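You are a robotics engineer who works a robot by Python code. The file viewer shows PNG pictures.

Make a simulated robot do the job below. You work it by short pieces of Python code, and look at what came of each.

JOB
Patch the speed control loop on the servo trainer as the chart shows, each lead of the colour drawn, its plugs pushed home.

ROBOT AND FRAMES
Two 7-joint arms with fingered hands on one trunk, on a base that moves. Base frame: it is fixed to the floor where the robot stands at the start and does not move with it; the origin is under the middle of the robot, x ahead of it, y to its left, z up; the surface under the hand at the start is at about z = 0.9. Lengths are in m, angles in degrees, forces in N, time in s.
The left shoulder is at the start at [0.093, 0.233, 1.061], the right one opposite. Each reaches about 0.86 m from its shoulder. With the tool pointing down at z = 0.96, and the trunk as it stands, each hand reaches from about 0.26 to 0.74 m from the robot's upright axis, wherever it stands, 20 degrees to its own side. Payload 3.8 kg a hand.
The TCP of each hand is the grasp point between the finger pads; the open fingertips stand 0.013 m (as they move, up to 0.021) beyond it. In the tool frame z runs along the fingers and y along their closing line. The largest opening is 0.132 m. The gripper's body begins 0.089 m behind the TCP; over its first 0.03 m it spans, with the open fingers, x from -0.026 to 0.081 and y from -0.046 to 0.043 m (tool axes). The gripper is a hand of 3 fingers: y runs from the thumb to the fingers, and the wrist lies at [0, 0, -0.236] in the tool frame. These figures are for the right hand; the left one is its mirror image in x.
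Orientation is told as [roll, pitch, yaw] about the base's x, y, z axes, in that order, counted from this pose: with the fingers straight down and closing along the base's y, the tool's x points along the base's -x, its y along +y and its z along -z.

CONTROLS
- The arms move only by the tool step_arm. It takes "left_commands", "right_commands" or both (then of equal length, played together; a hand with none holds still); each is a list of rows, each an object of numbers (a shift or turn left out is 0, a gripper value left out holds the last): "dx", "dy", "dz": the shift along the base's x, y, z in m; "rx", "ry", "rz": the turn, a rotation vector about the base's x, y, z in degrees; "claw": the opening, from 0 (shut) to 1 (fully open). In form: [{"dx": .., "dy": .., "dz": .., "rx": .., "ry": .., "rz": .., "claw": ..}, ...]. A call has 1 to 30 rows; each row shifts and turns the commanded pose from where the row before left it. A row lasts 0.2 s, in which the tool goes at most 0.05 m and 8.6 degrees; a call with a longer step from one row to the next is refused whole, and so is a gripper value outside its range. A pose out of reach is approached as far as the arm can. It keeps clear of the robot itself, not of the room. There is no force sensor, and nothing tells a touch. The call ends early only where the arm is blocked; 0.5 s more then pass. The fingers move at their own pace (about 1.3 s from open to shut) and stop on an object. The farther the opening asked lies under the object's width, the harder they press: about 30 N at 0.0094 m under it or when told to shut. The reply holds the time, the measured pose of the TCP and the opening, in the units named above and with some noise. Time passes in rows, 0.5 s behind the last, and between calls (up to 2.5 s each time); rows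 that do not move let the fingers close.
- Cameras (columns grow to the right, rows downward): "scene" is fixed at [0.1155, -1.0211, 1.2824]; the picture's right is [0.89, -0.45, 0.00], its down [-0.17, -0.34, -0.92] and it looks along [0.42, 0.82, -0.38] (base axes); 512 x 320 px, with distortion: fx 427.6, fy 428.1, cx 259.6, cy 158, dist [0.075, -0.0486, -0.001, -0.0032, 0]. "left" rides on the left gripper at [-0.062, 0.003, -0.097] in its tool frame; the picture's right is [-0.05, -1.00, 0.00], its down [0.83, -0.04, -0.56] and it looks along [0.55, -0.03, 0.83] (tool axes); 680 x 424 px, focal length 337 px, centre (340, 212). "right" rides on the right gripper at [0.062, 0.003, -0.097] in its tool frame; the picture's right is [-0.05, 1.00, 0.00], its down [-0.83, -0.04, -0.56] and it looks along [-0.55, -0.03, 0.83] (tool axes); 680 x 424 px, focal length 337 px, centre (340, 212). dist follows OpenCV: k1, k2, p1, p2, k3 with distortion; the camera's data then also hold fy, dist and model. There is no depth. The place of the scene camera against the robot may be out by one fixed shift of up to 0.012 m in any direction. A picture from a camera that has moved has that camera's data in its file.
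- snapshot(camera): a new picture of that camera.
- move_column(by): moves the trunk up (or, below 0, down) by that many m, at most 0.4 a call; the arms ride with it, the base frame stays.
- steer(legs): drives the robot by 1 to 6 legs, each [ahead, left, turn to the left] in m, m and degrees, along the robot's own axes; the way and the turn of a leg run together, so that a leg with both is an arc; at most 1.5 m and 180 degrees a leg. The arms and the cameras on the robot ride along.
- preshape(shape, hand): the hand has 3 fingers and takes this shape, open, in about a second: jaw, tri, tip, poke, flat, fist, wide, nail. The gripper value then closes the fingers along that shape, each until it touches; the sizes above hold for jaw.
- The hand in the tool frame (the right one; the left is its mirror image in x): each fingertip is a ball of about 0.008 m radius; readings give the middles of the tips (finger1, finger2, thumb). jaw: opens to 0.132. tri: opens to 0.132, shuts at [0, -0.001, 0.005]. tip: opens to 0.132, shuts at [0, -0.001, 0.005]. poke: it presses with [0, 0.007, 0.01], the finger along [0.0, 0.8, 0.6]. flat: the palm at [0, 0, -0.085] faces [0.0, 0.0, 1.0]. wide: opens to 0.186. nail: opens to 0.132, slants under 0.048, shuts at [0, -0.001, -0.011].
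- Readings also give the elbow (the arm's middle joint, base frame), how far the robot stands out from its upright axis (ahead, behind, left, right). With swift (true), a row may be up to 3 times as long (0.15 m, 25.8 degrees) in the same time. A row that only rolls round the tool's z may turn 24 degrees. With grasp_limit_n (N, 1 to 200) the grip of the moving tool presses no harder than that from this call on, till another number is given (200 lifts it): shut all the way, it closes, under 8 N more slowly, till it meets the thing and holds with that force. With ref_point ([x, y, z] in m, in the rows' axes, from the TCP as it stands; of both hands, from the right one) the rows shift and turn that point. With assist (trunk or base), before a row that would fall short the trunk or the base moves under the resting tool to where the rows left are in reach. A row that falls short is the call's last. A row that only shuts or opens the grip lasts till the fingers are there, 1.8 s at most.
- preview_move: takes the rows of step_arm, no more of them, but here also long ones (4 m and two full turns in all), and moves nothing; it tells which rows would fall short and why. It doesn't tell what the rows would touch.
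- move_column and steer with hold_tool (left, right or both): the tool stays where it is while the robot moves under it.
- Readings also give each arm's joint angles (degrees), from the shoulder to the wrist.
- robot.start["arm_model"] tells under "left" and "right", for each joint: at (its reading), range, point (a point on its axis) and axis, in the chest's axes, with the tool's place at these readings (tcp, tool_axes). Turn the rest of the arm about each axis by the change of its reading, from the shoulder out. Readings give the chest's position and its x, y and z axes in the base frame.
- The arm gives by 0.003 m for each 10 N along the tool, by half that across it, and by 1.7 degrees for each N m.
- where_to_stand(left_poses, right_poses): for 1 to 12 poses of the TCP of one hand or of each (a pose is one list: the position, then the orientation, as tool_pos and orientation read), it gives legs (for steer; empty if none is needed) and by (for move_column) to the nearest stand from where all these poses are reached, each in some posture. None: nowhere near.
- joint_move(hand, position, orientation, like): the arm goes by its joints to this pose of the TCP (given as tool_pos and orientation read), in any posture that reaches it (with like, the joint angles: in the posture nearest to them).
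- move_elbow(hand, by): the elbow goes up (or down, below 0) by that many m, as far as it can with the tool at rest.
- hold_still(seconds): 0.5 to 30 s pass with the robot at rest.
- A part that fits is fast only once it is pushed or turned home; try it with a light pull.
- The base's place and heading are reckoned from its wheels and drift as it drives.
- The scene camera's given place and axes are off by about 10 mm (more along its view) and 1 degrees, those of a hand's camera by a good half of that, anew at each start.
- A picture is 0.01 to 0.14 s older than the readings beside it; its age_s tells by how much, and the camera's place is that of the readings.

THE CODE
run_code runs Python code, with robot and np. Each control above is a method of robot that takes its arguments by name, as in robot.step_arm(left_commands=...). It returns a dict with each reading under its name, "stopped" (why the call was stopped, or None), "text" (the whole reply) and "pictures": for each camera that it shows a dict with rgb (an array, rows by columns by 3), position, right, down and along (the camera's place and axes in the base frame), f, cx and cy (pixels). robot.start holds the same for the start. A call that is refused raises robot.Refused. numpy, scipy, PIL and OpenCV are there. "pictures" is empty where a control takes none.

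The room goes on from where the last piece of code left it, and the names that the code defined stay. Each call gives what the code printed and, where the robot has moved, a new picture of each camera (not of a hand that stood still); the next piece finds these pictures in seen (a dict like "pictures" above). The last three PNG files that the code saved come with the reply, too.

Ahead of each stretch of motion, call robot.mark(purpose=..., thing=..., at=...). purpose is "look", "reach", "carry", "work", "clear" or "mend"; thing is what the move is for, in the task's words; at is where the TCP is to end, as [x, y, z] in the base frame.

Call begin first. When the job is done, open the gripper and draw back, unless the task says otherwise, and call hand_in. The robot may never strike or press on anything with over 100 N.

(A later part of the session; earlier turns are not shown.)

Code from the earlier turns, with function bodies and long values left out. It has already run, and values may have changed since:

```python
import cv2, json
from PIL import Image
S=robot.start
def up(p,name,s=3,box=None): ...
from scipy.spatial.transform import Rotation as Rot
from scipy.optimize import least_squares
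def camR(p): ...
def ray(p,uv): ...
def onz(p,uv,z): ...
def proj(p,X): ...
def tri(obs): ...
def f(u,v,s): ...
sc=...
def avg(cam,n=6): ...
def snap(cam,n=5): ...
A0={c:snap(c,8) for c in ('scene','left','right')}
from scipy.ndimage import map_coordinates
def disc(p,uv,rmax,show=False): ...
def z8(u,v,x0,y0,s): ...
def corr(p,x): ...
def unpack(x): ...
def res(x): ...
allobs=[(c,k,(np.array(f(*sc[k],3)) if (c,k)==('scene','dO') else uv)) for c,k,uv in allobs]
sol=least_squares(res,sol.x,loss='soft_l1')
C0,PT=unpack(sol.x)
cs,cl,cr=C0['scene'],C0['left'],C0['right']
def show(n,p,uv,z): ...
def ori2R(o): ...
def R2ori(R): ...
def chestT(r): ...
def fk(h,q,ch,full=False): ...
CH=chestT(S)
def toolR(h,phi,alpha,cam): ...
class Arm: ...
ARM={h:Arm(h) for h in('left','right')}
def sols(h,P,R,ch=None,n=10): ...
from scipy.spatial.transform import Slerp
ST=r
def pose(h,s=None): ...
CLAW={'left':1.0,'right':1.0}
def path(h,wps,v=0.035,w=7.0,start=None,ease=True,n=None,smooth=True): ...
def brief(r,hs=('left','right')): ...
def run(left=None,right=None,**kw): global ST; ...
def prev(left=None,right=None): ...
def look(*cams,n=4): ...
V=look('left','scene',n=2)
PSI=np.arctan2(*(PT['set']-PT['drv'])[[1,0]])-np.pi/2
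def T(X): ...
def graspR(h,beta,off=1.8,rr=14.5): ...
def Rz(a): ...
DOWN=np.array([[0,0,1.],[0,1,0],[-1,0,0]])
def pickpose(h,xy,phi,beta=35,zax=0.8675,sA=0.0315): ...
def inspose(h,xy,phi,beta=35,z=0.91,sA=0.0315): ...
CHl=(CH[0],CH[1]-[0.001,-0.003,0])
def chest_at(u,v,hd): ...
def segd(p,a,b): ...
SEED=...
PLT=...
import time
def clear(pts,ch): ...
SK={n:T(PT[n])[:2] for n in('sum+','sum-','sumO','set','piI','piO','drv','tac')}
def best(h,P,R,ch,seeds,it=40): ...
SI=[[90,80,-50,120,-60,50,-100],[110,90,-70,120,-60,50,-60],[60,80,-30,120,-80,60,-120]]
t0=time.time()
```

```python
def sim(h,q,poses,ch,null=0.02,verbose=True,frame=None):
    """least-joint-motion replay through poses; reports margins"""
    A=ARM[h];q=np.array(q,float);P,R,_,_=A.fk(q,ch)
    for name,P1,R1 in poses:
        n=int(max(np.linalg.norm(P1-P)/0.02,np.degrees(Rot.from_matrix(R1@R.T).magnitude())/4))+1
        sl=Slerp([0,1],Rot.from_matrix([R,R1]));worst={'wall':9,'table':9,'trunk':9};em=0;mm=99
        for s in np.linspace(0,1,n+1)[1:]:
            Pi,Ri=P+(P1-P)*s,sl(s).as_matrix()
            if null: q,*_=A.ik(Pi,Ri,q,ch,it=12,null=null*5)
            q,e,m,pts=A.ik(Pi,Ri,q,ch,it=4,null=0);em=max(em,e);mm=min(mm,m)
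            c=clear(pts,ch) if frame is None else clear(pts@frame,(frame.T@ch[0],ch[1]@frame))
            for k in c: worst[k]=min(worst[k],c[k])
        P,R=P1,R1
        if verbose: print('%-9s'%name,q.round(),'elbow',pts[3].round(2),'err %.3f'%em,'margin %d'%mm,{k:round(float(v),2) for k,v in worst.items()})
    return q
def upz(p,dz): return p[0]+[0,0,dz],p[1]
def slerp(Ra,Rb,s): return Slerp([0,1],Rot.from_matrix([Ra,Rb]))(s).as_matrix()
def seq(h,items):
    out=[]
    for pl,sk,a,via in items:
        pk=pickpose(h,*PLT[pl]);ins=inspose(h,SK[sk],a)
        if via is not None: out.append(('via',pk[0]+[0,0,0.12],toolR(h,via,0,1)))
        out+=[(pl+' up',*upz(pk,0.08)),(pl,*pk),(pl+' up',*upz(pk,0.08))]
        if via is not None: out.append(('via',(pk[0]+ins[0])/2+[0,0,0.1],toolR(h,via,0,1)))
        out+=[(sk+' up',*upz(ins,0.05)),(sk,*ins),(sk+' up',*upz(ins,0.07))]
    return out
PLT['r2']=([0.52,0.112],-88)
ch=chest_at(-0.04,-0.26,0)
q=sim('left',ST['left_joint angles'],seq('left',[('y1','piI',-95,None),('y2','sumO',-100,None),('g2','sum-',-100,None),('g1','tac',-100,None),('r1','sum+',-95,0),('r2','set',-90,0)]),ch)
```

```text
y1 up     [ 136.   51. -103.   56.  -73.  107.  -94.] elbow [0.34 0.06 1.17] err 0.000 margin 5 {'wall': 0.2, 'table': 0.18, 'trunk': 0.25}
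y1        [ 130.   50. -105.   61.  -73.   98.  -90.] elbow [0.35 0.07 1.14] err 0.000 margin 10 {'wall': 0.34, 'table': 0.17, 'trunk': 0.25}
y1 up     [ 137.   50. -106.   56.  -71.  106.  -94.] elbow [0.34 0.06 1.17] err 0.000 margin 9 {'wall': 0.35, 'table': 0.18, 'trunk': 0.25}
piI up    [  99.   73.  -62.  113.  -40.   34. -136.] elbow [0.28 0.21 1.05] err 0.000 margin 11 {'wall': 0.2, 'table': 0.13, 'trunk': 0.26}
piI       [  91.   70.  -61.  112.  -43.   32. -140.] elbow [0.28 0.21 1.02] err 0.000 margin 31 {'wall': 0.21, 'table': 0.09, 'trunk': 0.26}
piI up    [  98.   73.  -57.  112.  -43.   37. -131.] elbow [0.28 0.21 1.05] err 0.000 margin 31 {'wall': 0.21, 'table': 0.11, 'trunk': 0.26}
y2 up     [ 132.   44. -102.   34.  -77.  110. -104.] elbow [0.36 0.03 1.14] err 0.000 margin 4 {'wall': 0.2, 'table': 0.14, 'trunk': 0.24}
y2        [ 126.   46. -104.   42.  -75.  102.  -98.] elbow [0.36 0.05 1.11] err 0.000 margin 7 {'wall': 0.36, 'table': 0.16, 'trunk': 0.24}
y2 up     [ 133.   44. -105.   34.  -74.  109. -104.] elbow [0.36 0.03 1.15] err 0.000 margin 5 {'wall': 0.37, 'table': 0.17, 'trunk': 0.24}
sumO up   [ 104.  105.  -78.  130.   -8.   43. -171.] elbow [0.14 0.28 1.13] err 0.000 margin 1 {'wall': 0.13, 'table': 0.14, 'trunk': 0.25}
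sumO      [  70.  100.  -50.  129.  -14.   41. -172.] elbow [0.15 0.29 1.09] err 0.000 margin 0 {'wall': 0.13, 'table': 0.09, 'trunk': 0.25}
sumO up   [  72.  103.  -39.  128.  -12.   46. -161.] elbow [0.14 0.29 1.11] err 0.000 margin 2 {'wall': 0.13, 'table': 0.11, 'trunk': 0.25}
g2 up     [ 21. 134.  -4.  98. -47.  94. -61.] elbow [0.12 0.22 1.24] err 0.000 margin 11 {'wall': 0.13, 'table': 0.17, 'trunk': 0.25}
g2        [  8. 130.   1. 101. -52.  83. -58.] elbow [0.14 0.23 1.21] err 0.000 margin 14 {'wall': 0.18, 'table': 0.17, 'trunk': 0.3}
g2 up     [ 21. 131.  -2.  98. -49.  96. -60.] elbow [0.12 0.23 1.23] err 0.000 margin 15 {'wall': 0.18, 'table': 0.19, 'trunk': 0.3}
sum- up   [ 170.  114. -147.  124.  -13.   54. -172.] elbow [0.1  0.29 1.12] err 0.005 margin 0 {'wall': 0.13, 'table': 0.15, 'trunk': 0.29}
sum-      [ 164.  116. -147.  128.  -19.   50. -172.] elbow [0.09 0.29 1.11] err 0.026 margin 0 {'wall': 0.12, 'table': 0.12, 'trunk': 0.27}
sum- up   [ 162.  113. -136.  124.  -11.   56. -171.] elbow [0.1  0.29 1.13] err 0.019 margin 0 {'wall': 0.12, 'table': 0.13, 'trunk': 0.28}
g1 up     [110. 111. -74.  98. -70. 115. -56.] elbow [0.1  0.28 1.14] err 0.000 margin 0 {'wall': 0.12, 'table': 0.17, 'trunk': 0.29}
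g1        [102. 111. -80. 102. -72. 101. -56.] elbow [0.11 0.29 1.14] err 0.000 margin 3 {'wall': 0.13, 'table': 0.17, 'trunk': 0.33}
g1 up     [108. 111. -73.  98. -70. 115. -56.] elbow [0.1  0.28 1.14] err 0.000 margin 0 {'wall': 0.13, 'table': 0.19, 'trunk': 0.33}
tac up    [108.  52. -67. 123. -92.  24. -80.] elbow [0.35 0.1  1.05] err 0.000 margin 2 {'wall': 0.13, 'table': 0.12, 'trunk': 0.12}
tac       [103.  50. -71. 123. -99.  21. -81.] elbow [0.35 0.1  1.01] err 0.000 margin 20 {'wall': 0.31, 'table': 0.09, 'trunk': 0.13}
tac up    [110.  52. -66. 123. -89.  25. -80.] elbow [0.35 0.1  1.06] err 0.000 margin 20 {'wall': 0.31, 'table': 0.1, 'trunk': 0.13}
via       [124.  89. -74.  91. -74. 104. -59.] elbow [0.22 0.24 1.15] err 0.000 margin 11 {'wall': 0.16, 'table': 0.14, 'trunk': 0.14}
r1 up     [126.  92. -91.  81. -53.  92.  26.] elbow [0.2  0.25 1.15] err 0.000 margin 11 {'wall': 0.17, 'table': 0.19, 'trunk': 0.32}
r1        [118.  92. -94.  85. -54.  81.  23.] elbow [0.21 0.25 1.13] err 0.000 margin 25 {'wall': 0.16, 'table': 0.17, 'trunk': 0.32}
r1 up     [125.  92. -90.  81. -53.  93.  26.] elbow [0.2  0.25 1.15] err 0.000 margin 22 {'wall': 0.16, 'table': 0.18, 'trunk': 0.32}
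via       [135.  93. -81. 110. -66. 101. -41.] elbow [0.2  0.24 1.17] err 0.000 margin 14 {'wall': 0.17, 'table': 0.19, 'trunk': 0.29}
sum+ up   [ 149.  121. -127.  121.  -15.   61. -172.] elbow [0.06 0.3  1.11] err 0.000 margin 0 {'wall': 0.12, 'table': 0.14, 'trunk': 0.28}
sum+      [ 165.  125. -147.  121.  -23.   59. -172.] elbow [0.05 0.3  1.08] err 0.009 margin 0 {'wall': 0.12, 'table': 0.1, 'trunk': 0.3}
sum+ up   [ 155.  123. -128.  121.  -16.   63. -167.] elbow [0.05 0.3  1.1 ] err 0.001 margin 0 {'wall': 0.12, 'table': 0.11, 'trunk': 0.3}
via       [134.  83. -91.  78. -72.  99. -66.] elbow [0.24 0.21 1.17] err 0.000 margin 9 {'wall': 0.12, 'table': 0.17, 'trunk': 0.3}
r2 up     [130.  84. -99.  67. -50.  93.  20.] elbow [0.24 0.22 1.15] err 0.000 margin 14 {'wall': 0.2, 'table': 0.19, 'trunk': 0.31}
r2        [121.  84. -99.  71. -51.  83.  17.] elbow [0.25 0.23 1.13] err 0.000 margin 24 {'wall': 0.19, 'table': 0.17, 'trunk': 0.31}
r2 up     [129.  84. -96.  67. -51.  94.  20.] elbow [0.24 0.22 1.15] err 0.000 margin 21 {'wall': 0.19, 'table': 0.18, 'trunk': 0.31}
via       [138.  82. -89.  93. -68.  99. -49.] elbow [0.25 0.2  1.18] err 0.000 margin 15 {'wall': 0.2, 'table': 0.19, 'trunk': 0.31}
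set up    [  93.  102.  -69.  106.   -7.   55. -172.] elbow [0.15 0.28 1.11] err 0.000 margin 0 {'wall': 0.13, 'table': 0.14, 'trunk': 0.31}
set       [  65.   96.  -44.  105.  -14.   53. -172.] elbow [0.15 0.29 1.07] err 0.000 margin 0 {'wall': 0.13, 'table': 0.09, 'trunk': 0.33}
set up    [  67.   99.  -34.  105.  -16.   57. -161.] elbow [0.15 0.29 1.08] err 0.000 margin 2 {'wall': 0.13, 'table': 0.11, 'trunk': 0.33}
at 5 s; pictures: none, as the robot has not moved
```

```python
def swivel(h,P,R,ch,q0,step=0.06,n=45):
    """walk along the elbow's self-motion both ways"""
    A=ARM[h];q0,e,m,pts=A.ik(P,R,q0,ch,it=40,null=0.2);out=[]
    if e>0.001: return out
    for sgn in(1,-1):
        q=q0.copy();last=None
        for i in range(n):
            p,r_,pts,axs=A.fk(q,ch);J=np.vstack([np.cross(axs,p-pts).T,axs.T]);nv=np.linalg.svd(J)[2][-1]
            if last is None: nv*=sgn
            elif nv@last<0: nv=-nv
            last=nv;out.append((q.copy(),pts));q2=q+np.degrees(nv*step)
            if np.any(q2<A.lo) or np.any(q2>A.hi): break
            q,e,m,pts=A.ik(P,R,q2,ch,it=2,null=0)
    return out
def score(h,q,pts,ch):
    A=ARM[h];c=clear(pts,ch)
    return min(np.min(np.minimum(q-A.lo,A.hi-q)),min(c.values())*500+5,95-q[1]+10)
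def best2(h,P,R,ch,seeds):
    b=(-99,np.zeros(7),np.zeros(3))
    for q0 in seeds:
        o=swivel(h,P,R,ch,q0,0.12,18)
        for q,pts in o:
            s=score(h,q,pts,ch)
            if s>b[0]: b=(s,q,pts[3])
        if o: break
    return b
SI=[[70,75,-40,120,-50,50,-130],[90,80,-50,120,-60,50,-100]]
SP=[[130,70,-80,100,-70,100,-60],[130,50,-100,60,-70,100,-90]]
t0=time.time()
for st in[(-0.04,-0.26,0),(-0.04,-0.20,0),(-0.04,-0.16,0),(-0.06,-0.2,-5),(-0.03,-0.2,7),(-0.08,-0.2,-10),(-0.12,-0.16,0),(-0.15,-0.12,0)]:
    ch=chest_at(*st);o={}
    for n in('g1','g2','r1','y1','y2'):
        o[n]=round(best2('left',*pickpose('left',*PLT[n]),ch,SP)[0])
    print(st,o,{n:[round(best2('left',*inspose('left',SK[n],a),ch,SI)[0]) for a in(-105,-95,-85,-70)] for n in('sum+','sum-','sumO')})
print(time.time()-t0)
```

```text
(-0.04, -0.26, 0) {'g1': -6, 'g2': 5, 'r1': 19, 'y1': 23, 'y2': 20} {'sum+': [24, 25, 19, -29], 'sum-': [24, 19, 12, -99], 'sumO': [21, 13, 6, -99]}
(-0.04, -0.2, 0) {'g1': 4, 'g2': 6, 'r1': 22, 'y1': 22, 'y2': 19} {'sum+': [23, 18, 12, -99], 'sum-': [20, 13, 6, -99], 'sumO': [17, 10, 2, -99]}
(-0.04, -0.16, 0) {'g1': 6, 'g2': 9, 'r1': 25, 'y1': 22, 'y2': 18} {'sum+': [22, 14, 7, -99], 'sum-': [18, 10, 3, -99], 'sumO': [17, 9, 1, -99]}
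(-0.06, -0.2, -5) {'g1': -9, 'g2': 5, 'r1': 19, 'y1': 22, 'y2': 19} {'sum+': [25, 20, 13, -99], 'sum-': [21, 14, 7, -99], 'sumO': [18, 10, 3, -99]}
(-0.03, -0.2, 7) {'g1': 11, 'g2': 16, 'r1': 28, 'y1': 22, 'y2': 9} {'sum+': [24, 20, 13, 2], 'sum-': [23, 16, 8, -99], 'sumO': [21, 13, 5, -99]}
(-0.08, -0.2, -10) {'g1': -14, 'g2': -10, 'r1': 17, 'y1': 22, 'y2': 19} {'sum+': [24, 21, -28, -99], 'sum-': [23, 16, 9, -99], 'sumO': [19, 11, 4, -99]}
(-0.12, -0.16, 0) {'g1': 16, 'g2': 20, 'r1': 34, 'y1': -99, 'y2': -99} {'sum+': [24, 30, 22, 10], 'sum-': [25, 27, 19, 7], 'sumO': [30, 25, 17, 6]}
(-0.15, -0.12, 0) {'g1': 23, 'g2': 26, 'r1': 37, 'y1': -99, 'y2': -99} {'sum+': [25, 28, 23, 13], 'sum-': [27, 32, 24, 12], 'sumO': [30, 32, 24, 13]}
7.179265260696411
at 5 s; pictures: none, as the robot has not moved
```

```python
robot.mark(purpose='mend',thing='left elbow off the side wall; stand square to the servo trainer',at=[0.39,0.01,1.007])
ST=robot.steer(legs=[[-0.021,-0.22,10.0]]);brief(ST);print(ST['text'][-420:])
CLAW['left']=ST['left_width']/0.132
V2=look('left','right','scene');up(V2['left'],'a.png',2.3);up(V2['right'],'b.png',2.3)
```

```text
t 8.0 stopped None chest [0.0449, -0.2113, 1.0494] base [0.0006, -0.2278, 9.1]
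left [0.3892, 0.0125, 1.0056] [-3.8, 14.6, 81.7] w 0.0499 tips [[-0.012, 0.0333, 0.0047], [0.0119, 0.0329, 0.005], [-0.0006, -0.0341, 0.0048]] q [128.1, 84.4, -68.8, 116.5, -57.3, 88.1, 48.0] elbow [0.1952, 0.2957, 1.1616]
right [0.365, -0.2785, 1.1624] [0.1, 0.0, 9.4] w 0.1317 tips [[0.0126, 0.0746, 0.0053], [-0.0122, 0.0736, 0.0053], [0.0002, -0.0743, 0.004]] q [151.7, 64.6, -63.3, 101.5, 134.2, -115.3, -4.4] elbow [0.3677, -0.5414, 1.2548]
0122, 0.0736, 0.0053], [0.0002, -0.0743, 0.004]]
right_joint angles: [151.7, 64.6, -63.3, 101.5, 134.2, -115.3, -4.4]
right_elbow: [0.3677, -0.5414, 1.2548]
trunk travel left (down, up): [-0.349, 0.132]
robot x, y, heading: [0.0006, -0.2278, 9.1]
stands out: [0.495, 0.28, 0.542, 0.447]
chest position: [0.0449, -0.2113, 1.0494]
chest axes: [[0.8614, 0.144, -0.4871], [-0.1653, 0.9863, -0.0006], [0.4803, 0.081, 0.8734]]
at 8 s; pictures: scene, right, left, a.png, b.png
```

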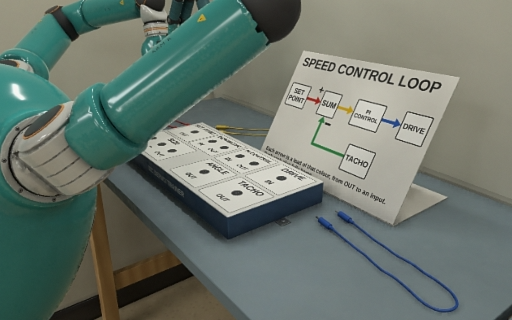

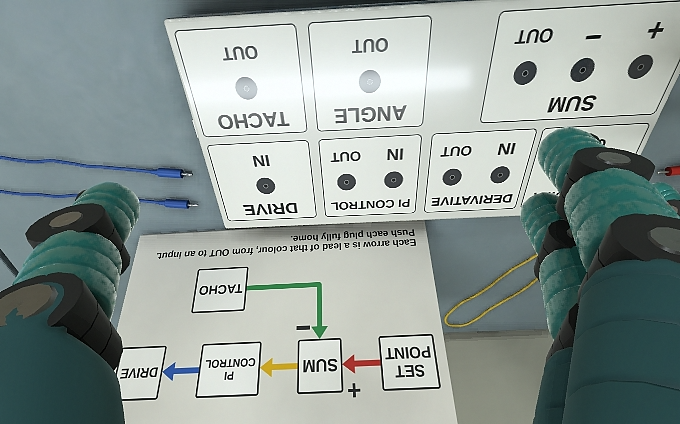

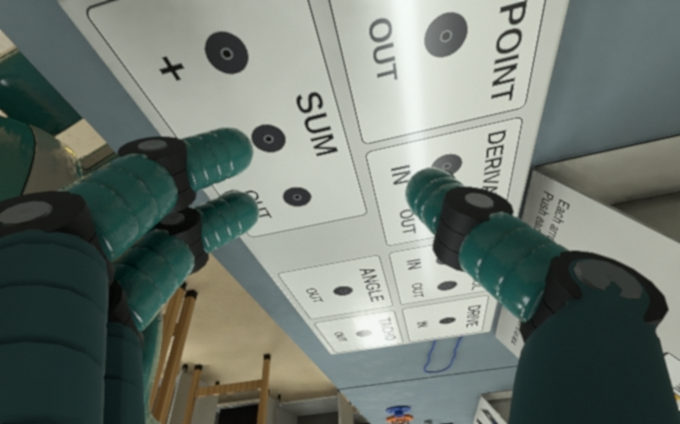

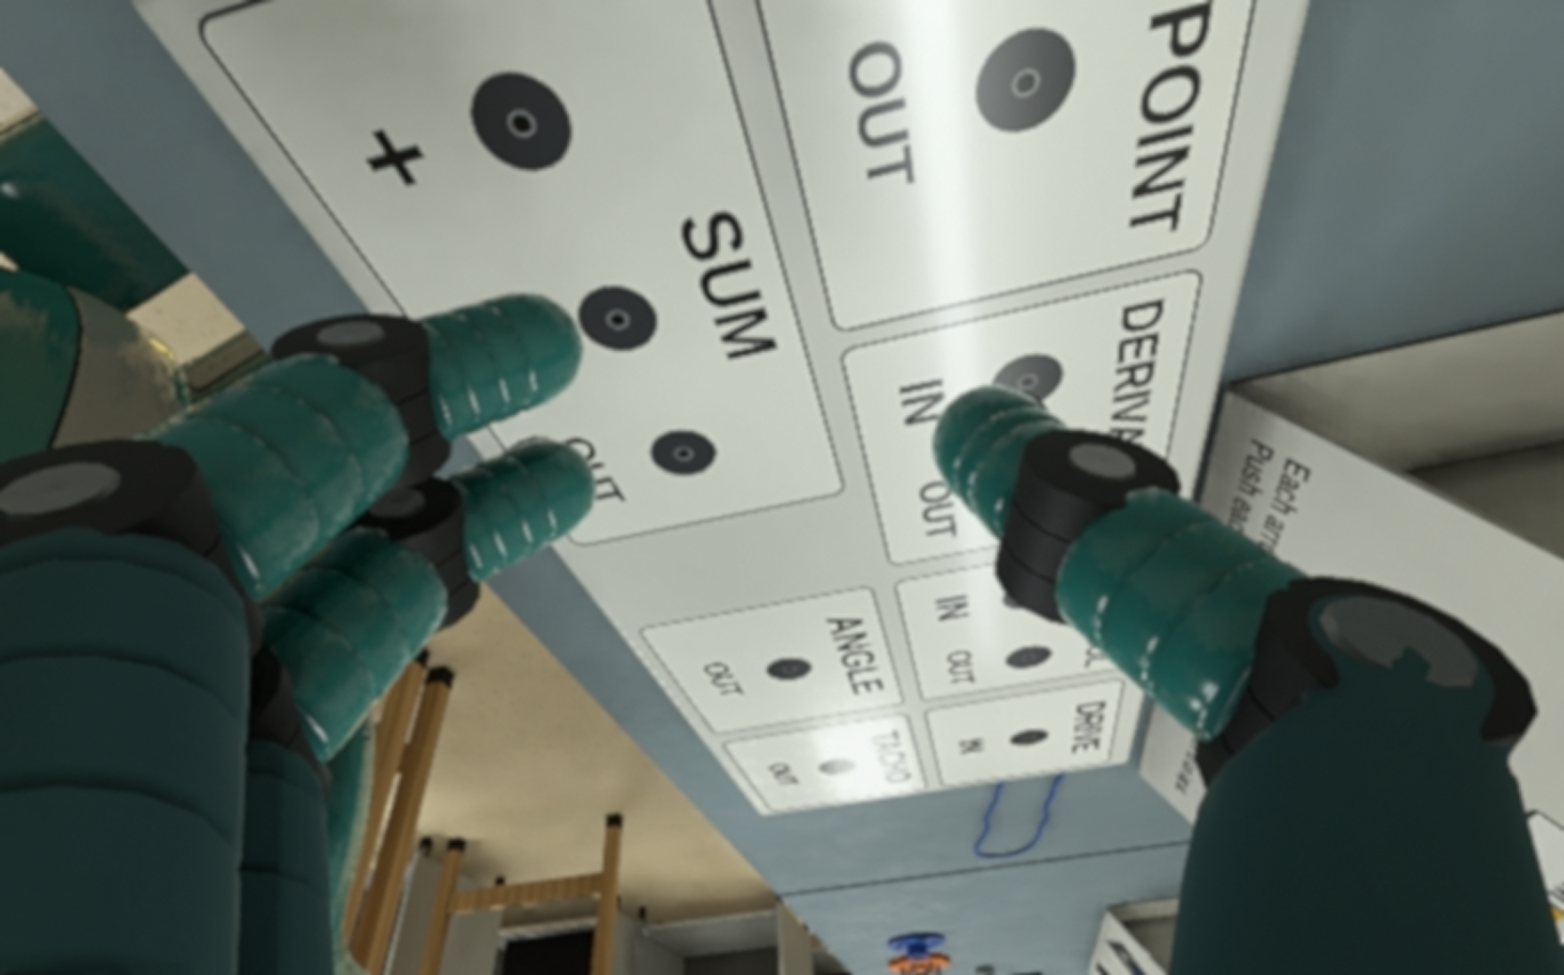

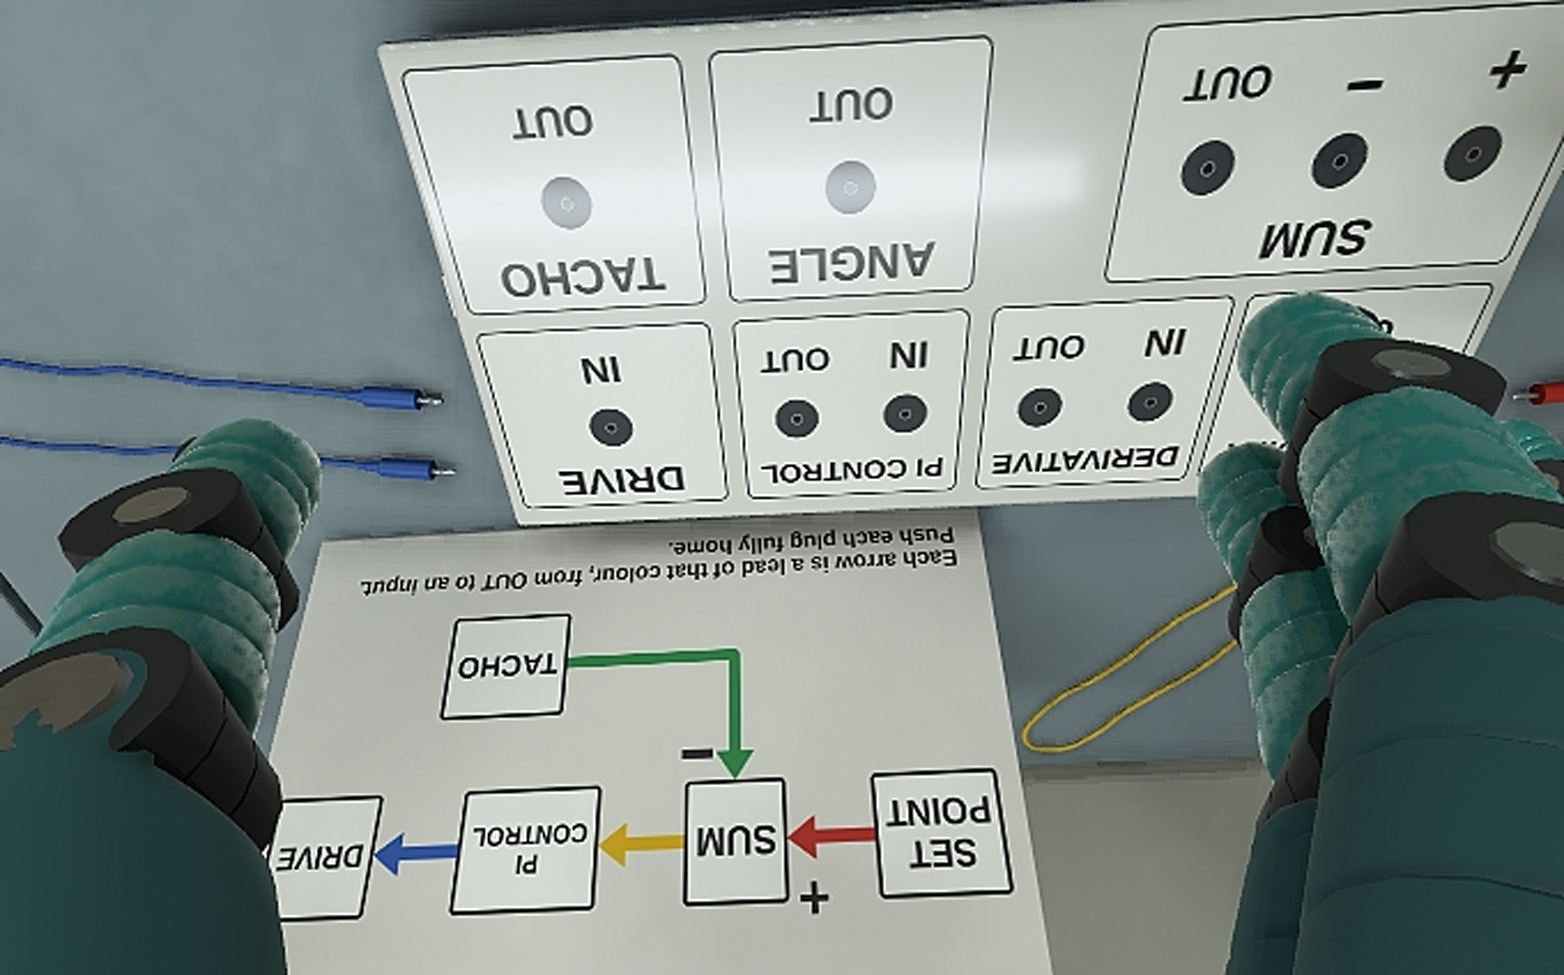

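```python
LAY={n:T(PT[n])[:2] for n in sc}
def ccam(p,x):
    q=dict(p);Rc=camR(p);Rc=Rot.from_matrix(Rc).as_matrix();R=Rc@Rot.from_rotvec(x[3:6]).as_matrix()
    q['position']=p['position']+Rc@x[:3];q['right'],q['down'],q['along']=R.T;return q
CAL={}
for i,c in enumerate(A0):
    Rc=camR(A0[c]);CAL[c]=np.r_[Rc.T@sol.x[6*i:6*i+3],Rc.T@sol.x[6*i+3:6*i+6]]
EP={0:np.array([0,0,PSI]),1:np.array([0,0,PSI])};ZT=0.9099
def sock(n,ep,lay=None,eps=None,zt=None):
    e=(eps or EP)[ep];l=(lay or LAY)[n];c,s=np.cos(e[2]),np.sin(e[2])
    return np.array([e[0]+c*l[0]-s*l[1],e[1]+s*l[0]+c*l[1],zt or ZT])
def findsock(p,X,rad=0.0125,search=0.006):
    g=p['rgb'].astype(float);gray=g.mean(2);H,W=gray.shape;c=X.copy()
    if (X-p['position'])@p['along']<0.03: return None
    for it,sr in enumerate((search,0.004,0.0025)):
        an=np.linspace(0,2*np.pi,60,endpoint=False);rs=np.linspace(rad-sr,rad+sr,61);pts=[]
        for a in an:
            d=np.array([np.cos(a),np.sin(a),0]);uv=proj(p,c+rs[:,None]*d)
            if uv.min()<1 or uv[:,0].max()>W-2 or uv[:,1].max()>H-2: continue
            v=map_coordinates(gray,uv.T[::-1],order=1);dd=np.convolve(np.gradient(v),np.ones(5)/5,'same');i=np.argmax(dd)
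            if i<4 or i>56 or v[min(i+12,60)]-v[max(i-12,0)]<15: continue
            col=[map_coordinates(g[...,k],uv[[max(i-14,0),min(i+14,60)]].T[::-1],order=1) for k in range(3)];col=np.array(col).T
            if np.ptp(col[0])>24 or np.ptp(col[1])>30: continue
            w=np.clip(dd-0.5*dd[i],0,None);w[np.abs(np.arange(61)-i)>14]=0
            pts.append(c+d*(rs*w).sum()/w.sum())
        if len(pts)<28: return None
        pts=np.array(pts)[:,:2]
        s=least_squares(lambda x:(np.linalg.norm(pts-x[:2]/1000,axis=1)*1000-x[2]),np.r_[c[:2]*1000,rad*1000],loss='cauchy',f_scale=0.3)
        c[:2]=s.x[:2]/1000
    good=np.abs(s.fun)<0.5
    if good.sum()<32: return None
    return proj(p,c),s.x[2],int(good.sum()),c
VIEWS=[]
def addview(cam,p,ep,verbose=True,shift=(0,0),skip=()):
    q=ccam(p,CAL[cam]);o={}
    for n in LAY:
        X=sock(n,ep)+np.r_[shift,0];uv=proj(q,X)
        if n in skip or not(0<uv[0]<680 and 0<uv[1]<424): continue
        d=X-q['position']
        if -d[2]/np.linalg.norm(d)<0.36: continue
        r=findsock(q,X)
        if r is not None:
            o[n]=r[0]
            if verbose: print('  ',cam,n,'off mm',((r[3]-sock(n,ep))[:2]*1000).round(1),'r %.2f'%r[1],r[2])
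    if o: VIEWS.append(dict(cam=cam,p={k:v for k,v in p.items() if k!='rgb'},ep=ep,o=o))
addview('right',A0['right'],0,False);addview('left',A0['left'],0)
VIEWS.append(dict(cam='scene',p=A0['scene'],ep=0,o={k:uv for c,k,uv in allobs if c=='scene' and k in sc}))
addview('left',V['left'],0);addview('right',V2['right'],1);addview('left',V2['left'],1)
```

```text
left sum+ off mm [-0.2  0. ] r 10.69 48
   left sum- off mm [-0.3  0. ] r 10.69 54
   left sumO off mm [-0.3  0. ] r 10.63 46
   left sum- off mm [-0.2  3.6] r 10.81 40
   left sumO off mm [-0.8  2.3] r 10.83 37
   left dO off mm [-0.3  1.9] r 10.94 40
   right sum+ off mm [ 1.5 -6.7] r 10.83 58
   right sum- off mm [ 1.  -6.7] r 10.87 57
   right sumO off mm [ 0.5 -6.5] r 10.80 58
   right dO off mm [-0.5 -7.3] r 10.84 54
   right piI off mm [-1.  -7.2] r 10.94 58
   right piO off mm [-1.6 -6.9] r 10.87 60
   right drv off mm [-2.3 -6.6] r 10.89 59
   right ang off mm [-0.9 -6. ] r 10.81 60
   right tac off mm [-2.1 -5.5] r 10.81 59
   left sum+ off mm [ 3.8 -1.3] r 10.58 59
   left sum- off mm [ 2.8 -1.1] r 10.59 45
   left set off mm [ 2.3 -2.6] r 10.77 60
   left dI off mm [ 1.3 -2.6] r 10.71 41
at 8 s; pictures: none, as the robot has not moved
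```

```python
findsock.__defaults__=(0.0108,0.008)
VIEWS[:]=[v for v in VIEWS if v['cam']=='scene']
for cam,p,ep in[('right',A0['right'],0),('left',A0['left'],0),('left',V['left'],0),('right',V2['right'],1),('left',V2['left'],1)]: addview(cam,p,ep,False)
print([(v['cam'],list(v['o'])) for v in VIEWS])
LAY0={n:LAY[n].copy() for n in LAY}
def bundle(verbose=True,sp=0.0004,sr=0.08):
    global ZT
    eps=sorted(EP);ns=list(LAY);cams=['left','right','scene']
    def un(x):
        cal={c:x[6*i:6*i+6] for i,c in enumerate(cams)};k=18
        e={ep:x[k+3*i:k+3*i+3] for i,ep in enumerate(eps)};k+=3*len(eps)
        zt=x[k];k+=1;u=x[k:k+2];k+=2
        lay={n:np.array([u[0] if LAY0[n][0]<0.4 else u[1],x[k+i]]) for i,n in enumerate(ns)};k+=len(ns)
        return cal,e,zt,lay,x[k:].reshape(-1,6)
    def rs(x,split=False):
        cal,e,zt,lay,nz=un(x);r=[]
        for v,z in zip(VIEWS,nz):
            q=ccam(v['p'],cal[v['cam']]+z*(v['cam']!='scene'));X=np.array([sock(n,v['ep'],lay,e,zt) for n in v['o']])
            r.append(((proj(q,X)-np.array(list(v['o'].values())))/0.25).ravel())
        if split: return r
        r.append((nz[:,:3]/sp).ravel());r.append((nz[:,3:]/np.radians(sr)).ravel())
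        for c in cams: k=2 if c=='scene' else 1;r+=[cal[c][:3]/(0.005*k),cal[c][3:]/np.radians(0.4*k)]
        r.append((lay['piI']-LAY0['piI'])/1e-5)
        r.append((e[1]-e[0])/[0.01,0.01,0.02])
        r.append(np.array([lay[n][1]-LAY0[n][1] for n in ns])/0.01)
        for fn in EXTRA: r.append(fn(cal,e,zt))
        return np.concatenate(r)
    x0=np.r_[np.concatenate([CAL[c] for c in cams]),np.concatenate([EP[e] for e in eps]),ZT,LAY['sum+'][0],LAY['set'][0],[LAY[n][1] for n in ns],np.zeros(6*len(VIEWS))]
    s=least_squares(rs,x0,x_scale=0.001,loss='soft_l1',f_scale=2.0,max_nfev=25)
    cal,e,ZT,lay,nz=un(s.x);CAL.update(cal);EP.update(e);LAY.update(lay)
    for v,z in zip(VIEWS,nz): v['nz']=z
    if verbose:
        sd=np.sqrt(np.diag(np.linalg.pinv(s.jac.T@s.jac)))
        for i,c in enumerate(cams): print(c,(CAL[c][:3]*1000).round(1),np.degrees(CAL[c][3:]).round(2),'sd',(sd[6*i:6*i+3]*1000).round(1))
        print('cost %.1f'%s.cost,'ZT %.4f +- %.4f'%(ZT,sd[18+3*len(eps)]),{k:(v[:2].round(4),round(float(np.degrees(v[2])),2)) for k,v in EP.items()})
        if verbose>1:
            for v,r_,z in zip(VIEWS,rs(s.x,True),nz): print('  ',v['cam'],len(v['o']),'rms px %.2f'%(np.sqrt((r_**2).mean())*0.25),(z[:3]*1000).round(1),np.degrees(z[3:]).round(2))
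            print({n:LAY[n].round(4) for n in LAY})
EXTRA=[]
bundle(2)
```

```text
[('scene', ['sum+', 'sum-', 'sumO', 'set', 'dI', 'dO', 'piI', 'piO', 'drv', 'ang', 'tac']), ('right', ['sum+', 'sum-', 'sumO', 'set', 'dI', 'dO', 'piI', 'piO', 'drv', 'ang', 'tac']), ('left', ['sum+', 'sum-', 'sumO']), ('left', ['sum+', 'sum-', 'sumO', 'set', 'dI', 'dO']), ('right', ['sum+', 'sum-', 'sumO', 'dI', 'dO', 'piI', 'piO', 'drv', 'ang', 'tac']), ('left', ['sum+', 'sum-', 'sumO', 'set', 'dI', 'piO', 'drv', 'ang'])]
left [1.6 8.9 2.8] [0.54 0.28 0.16] sd [1.2 2.8 2.9]
right [5.4 2.9 5.5] [-0.04  0.23  0.11] sd [2.5 2.3 3.8]
scene [ -4.1   3.2 -13.9] [-0.09  0.29 -0.05] sd [5.8 4.8 8.5]
cost 10.8 ZT 0.9074 +- 0.0042 {0: (array([-0.0012, -0.0003]), 9.96), 1: (array([ 0.0015, -0.0023]), 9.37)}
   scene 11 rms px 0.10 [-0.  0.  0.] [0. 0. 0.]
   right 11 rms px 0.05 [ 0.1 -0.2  0.2] [ 0.06  0.04 -0.03]
   left 3 rms px 0.07 [ 0.  -0.   0.1] [ 0.   -0.02  0.02]
   left 6 rms px 0.06 [0.1 0.  0.1] [ 0.01  0.04 -0.  ]
   right 10 rms px 0.04 [-0.1  0.2 -0.1] [-0.06 -0.03  0.03]
   left 8 rms px 0.07 [-0.1  0.  -0.1] [ 0.01 -0.   -0.01]
{'sum+': array([ 0.3366, -0.0341]), 'sum-': array([ 0.3366, -0.0895]), 'sumO': array([ 0.3366, -0.1448]), 'set': array([ 0.4484, -0.0546]), 'dI': array([ 0.4484, -0.1456]), 'dO': array([ 0.4484, -0.2011]), 'piI': array([ 0.4484, -0.2693]), 'piO': array([ 0.4484, -0.3245]), 'drv': array([ 0.4484, -0.4202]), 'ang': array([ 0.3366, -0.2969]), 'tac': array([ 0.3366, -0.4201])}
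at 8 s; pictures: none, as the robot has not moved
```

```python
def ballpts(q,C,r,n=90):
    d=C-q['position'];D=np.linalg.norm(d);d=d/D;a=np.cross(d,q['down']);a/=np.linalg.norm(a);b=np.cross(d,a);t=np.linspace(0,2*np.pi,n,endpoint=False)
    k=r/np.sqrt(D*D-r*r);return proj(q,q['position']+d+k*(np.cos(t)[:,None]*a+np.sin(t)[:,None]*b))
def tipsW(h,st): P,R=pose(h,st);return P+np.array(st[h+'_fingertips'])@R.T
def over(p,name,curves,box=None,s=4,gain=1.0):
    im=p['rgb'];box=box or(0,0,im.shape[1],im.shape[0]);box=[int(max(box[0],0)),int(max(box[1],0)),int(min(box[2],im.shape[1])),int(min(box[3],im.shape[0]))]
    im=cv2.resize(np.ascontiguousarray(im[box[1]:box[3],box[0]:box[2]]),None,fx=s,fy=s,interpolation=cv2.INTER_CUBIC)
    if gain!=1: im=(255*(im/255.)**(1/gain)).astype(np.uint8)
    for c in curves:
        col=(255,0,255)
        if isinstance(c,tuple): c,col=c
        for u in np.atleast_2d(c): cv2.circle(im,(int(round(((u[0]-box[0]+.5)*s-.5)*16)),int(round(((u[1]-box[1]+.5)*s-.5)*16))),20,col,-1,cv2.LINE_AA,4)
    if name: Image.fromarray(im).save(name)
    return im
q=ccam(V2['left'],CAL['left']);over(V2['left'],'a.png',[ballpts(q,C,0.008,40) for C in tipsW('left',V2['st'])],(150,100,500,280),4.5)
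q=ccam(A0['left'],CAL['left']);over(A0['left'],'b.png',[ballpts(q,C,0.008,40) for C in tipsW('left',S)],(0,100,680,280),2.3)
q=ccam(V2['right'],CAL['right']);over(V2['right'],'c.png',[ballpts(q,C,0.008,40) for C in tipsW('right',V2['st'])],(0,100,680,280),2.3)
```

```text
at 8 s; pictures: a.png, b.png, c.png
```

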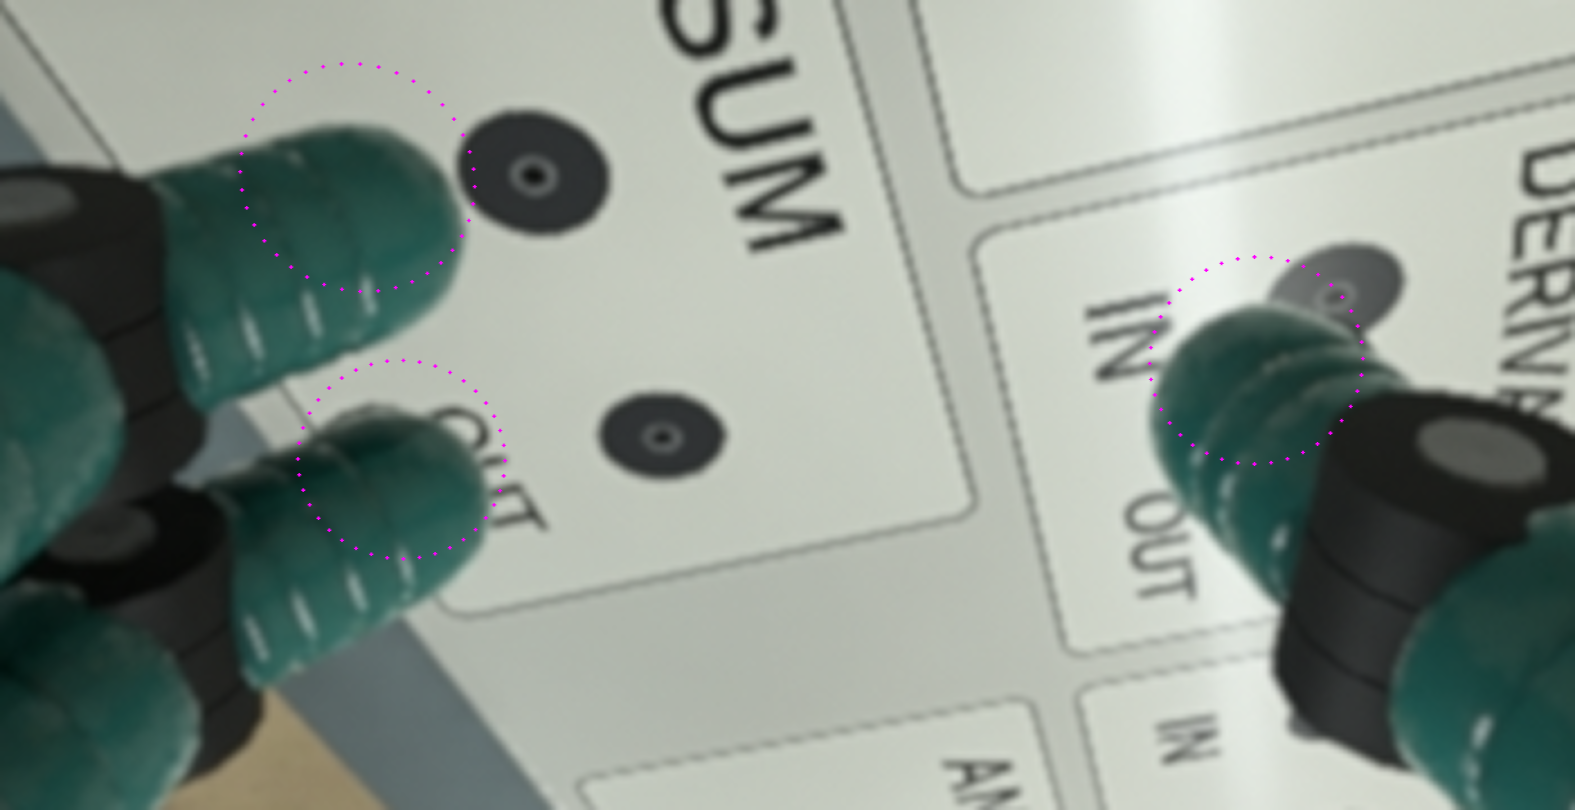

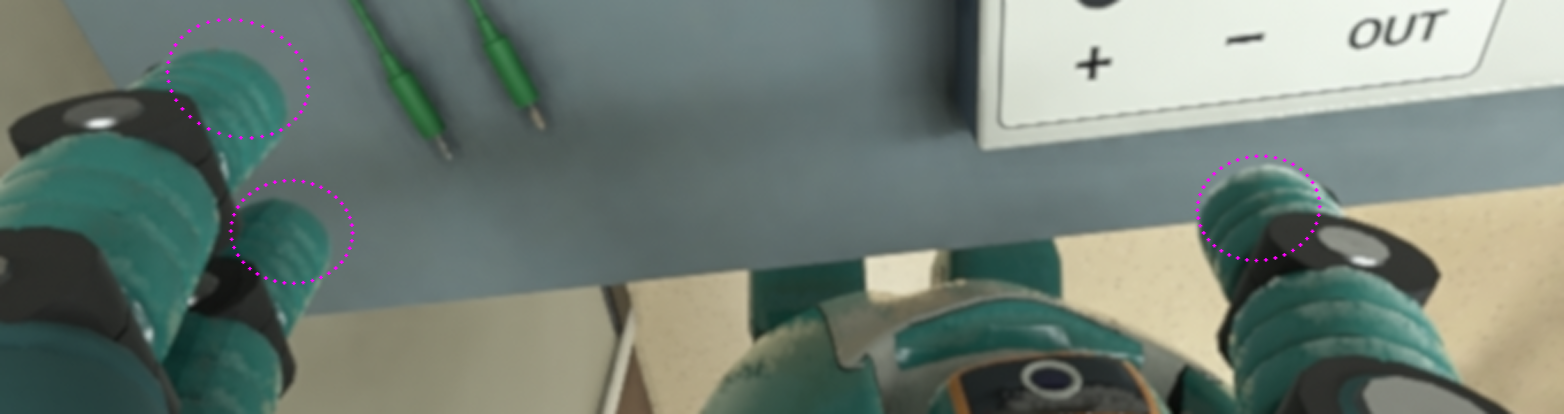

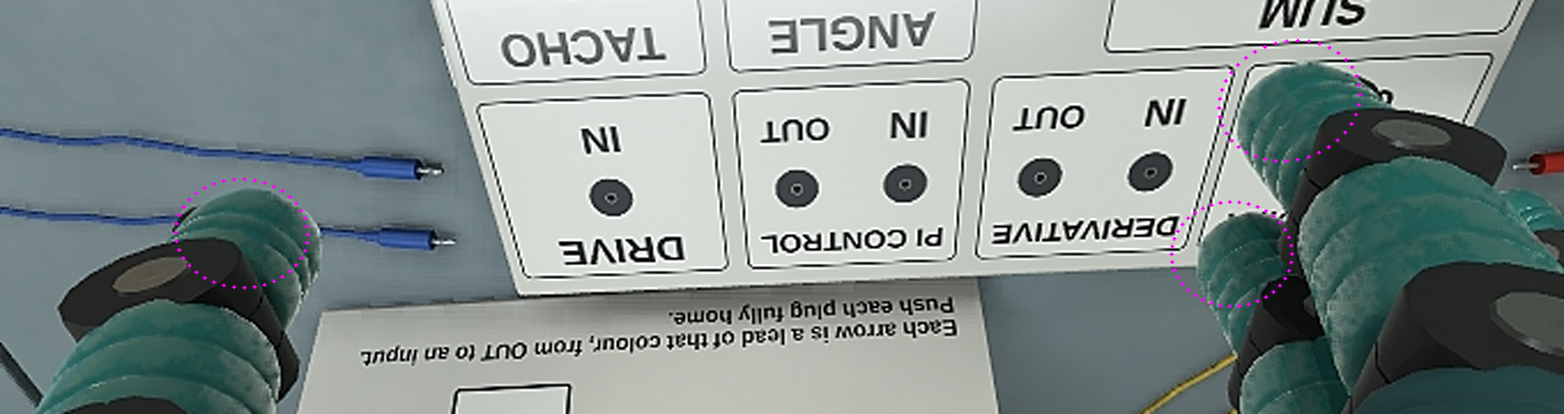

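```python
TIPOBS=[('left',V2['left'],V2['st'],[z8(352,238,150,100,4.5),z8(388,510,150,100,4.5),z8(1258,408,150,100,4.5)],2.5),
('left',A0['left'],S,[z8(216,109,0,100,2.3),z8(268,250,0,100,2.3),z8(1261,218,0,100,2.3)],4),
('right',V2['right'],V2['st'],[z8(1306,122,0,100,2.3),z8(1258,264,0,100,2.3),z8(255,243,0,100,2.3)],4)]
def tipres(cal,e,zt): return np.concatenate([((proj(ccam(p,cal[h]),tipsW(h,st))-np.array(uv))/sg).ravel() for h,p,st,uv,sg in TIPOBS])
EXTRA=[tipres];bundle(2);print(tipres(CAL,EP,ZT).round(1))
up(V['left'],'a.png',10,(480,20,600,90));up(V2['right'],'b.png',14,(135,155,215,220));up(A0['left'],'c.png',10,(155,95,255,180))
```

```text
left [2.3 5.2 5.6] [0.51 0.23 0.28] sd [0.5 0.5 0.7]
right [3.3 0.8 7.9] [-0.03  0.15  0.2 ] sd [0.9 0.9 0.9]
scene [ -3.3   9.4 -21.3] [-0.11  0.4   0.01] sd [4.1 2.7 4.6]
cost 17.9 ZT 0.9016 +- 0.0008 {0: (array([ 0.0001, -0.0025]), 9.83), 1: (array([ 0.0031, -0.0033]), 9.26)}
   scene 11 rms px 0.10 [-0. -0. -0.] [0. 0. 0.]
   right 11 rms px 0.05 [ 0.1 -0.2  0.3] [ 0.04  0.04 -0.02]
   left 3 rms px 0.04 [-0.1  0.2  0.1] [-0.05 -0.03  0.04]
   left 6 rms px 0.06 [0.3 0.  0.1] [ 0.02  0.05 -0.01]
   right 10 rms px 0.04 [-0.1  0.2 -0.1] [-0.05 -0.03  0.03]
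   left 8 rms px 0.07 [-0.1  0.  -0.1] [ 0.03 -0.01 -0.02]
{'sum+': array([ 0.3358, -0.0323]), 'sum-': array([ 0.3358, -0.0881]), 'sumO': array([ 0.3358, -0.1438]), 'set': array([ 0.4484, -0.053 ]), 'dI': array([ 0.4484, -0.1446]), 'dO': array([ 0.4484, -0.2006]), 'piI': array([ 0.4484, -0.2693]), 'piO': array([ 0.4484, -0.3249]), 'drv': array([ 0.4484, -0.4213]), 'ang': array([ 0.3358, -0.2971]), 'tac': array([ 0.3358, -0.4212])}
[-1.3 -1.3 -0.3 -0.4 -0.2 -0.3  0.6 -0.7  1.1  0.6  0.3  1.3  1.  -1.1 -0.4  0.3 -0.6  0.5]
at 8 s; pictures: a.png, b.png, c.png
```

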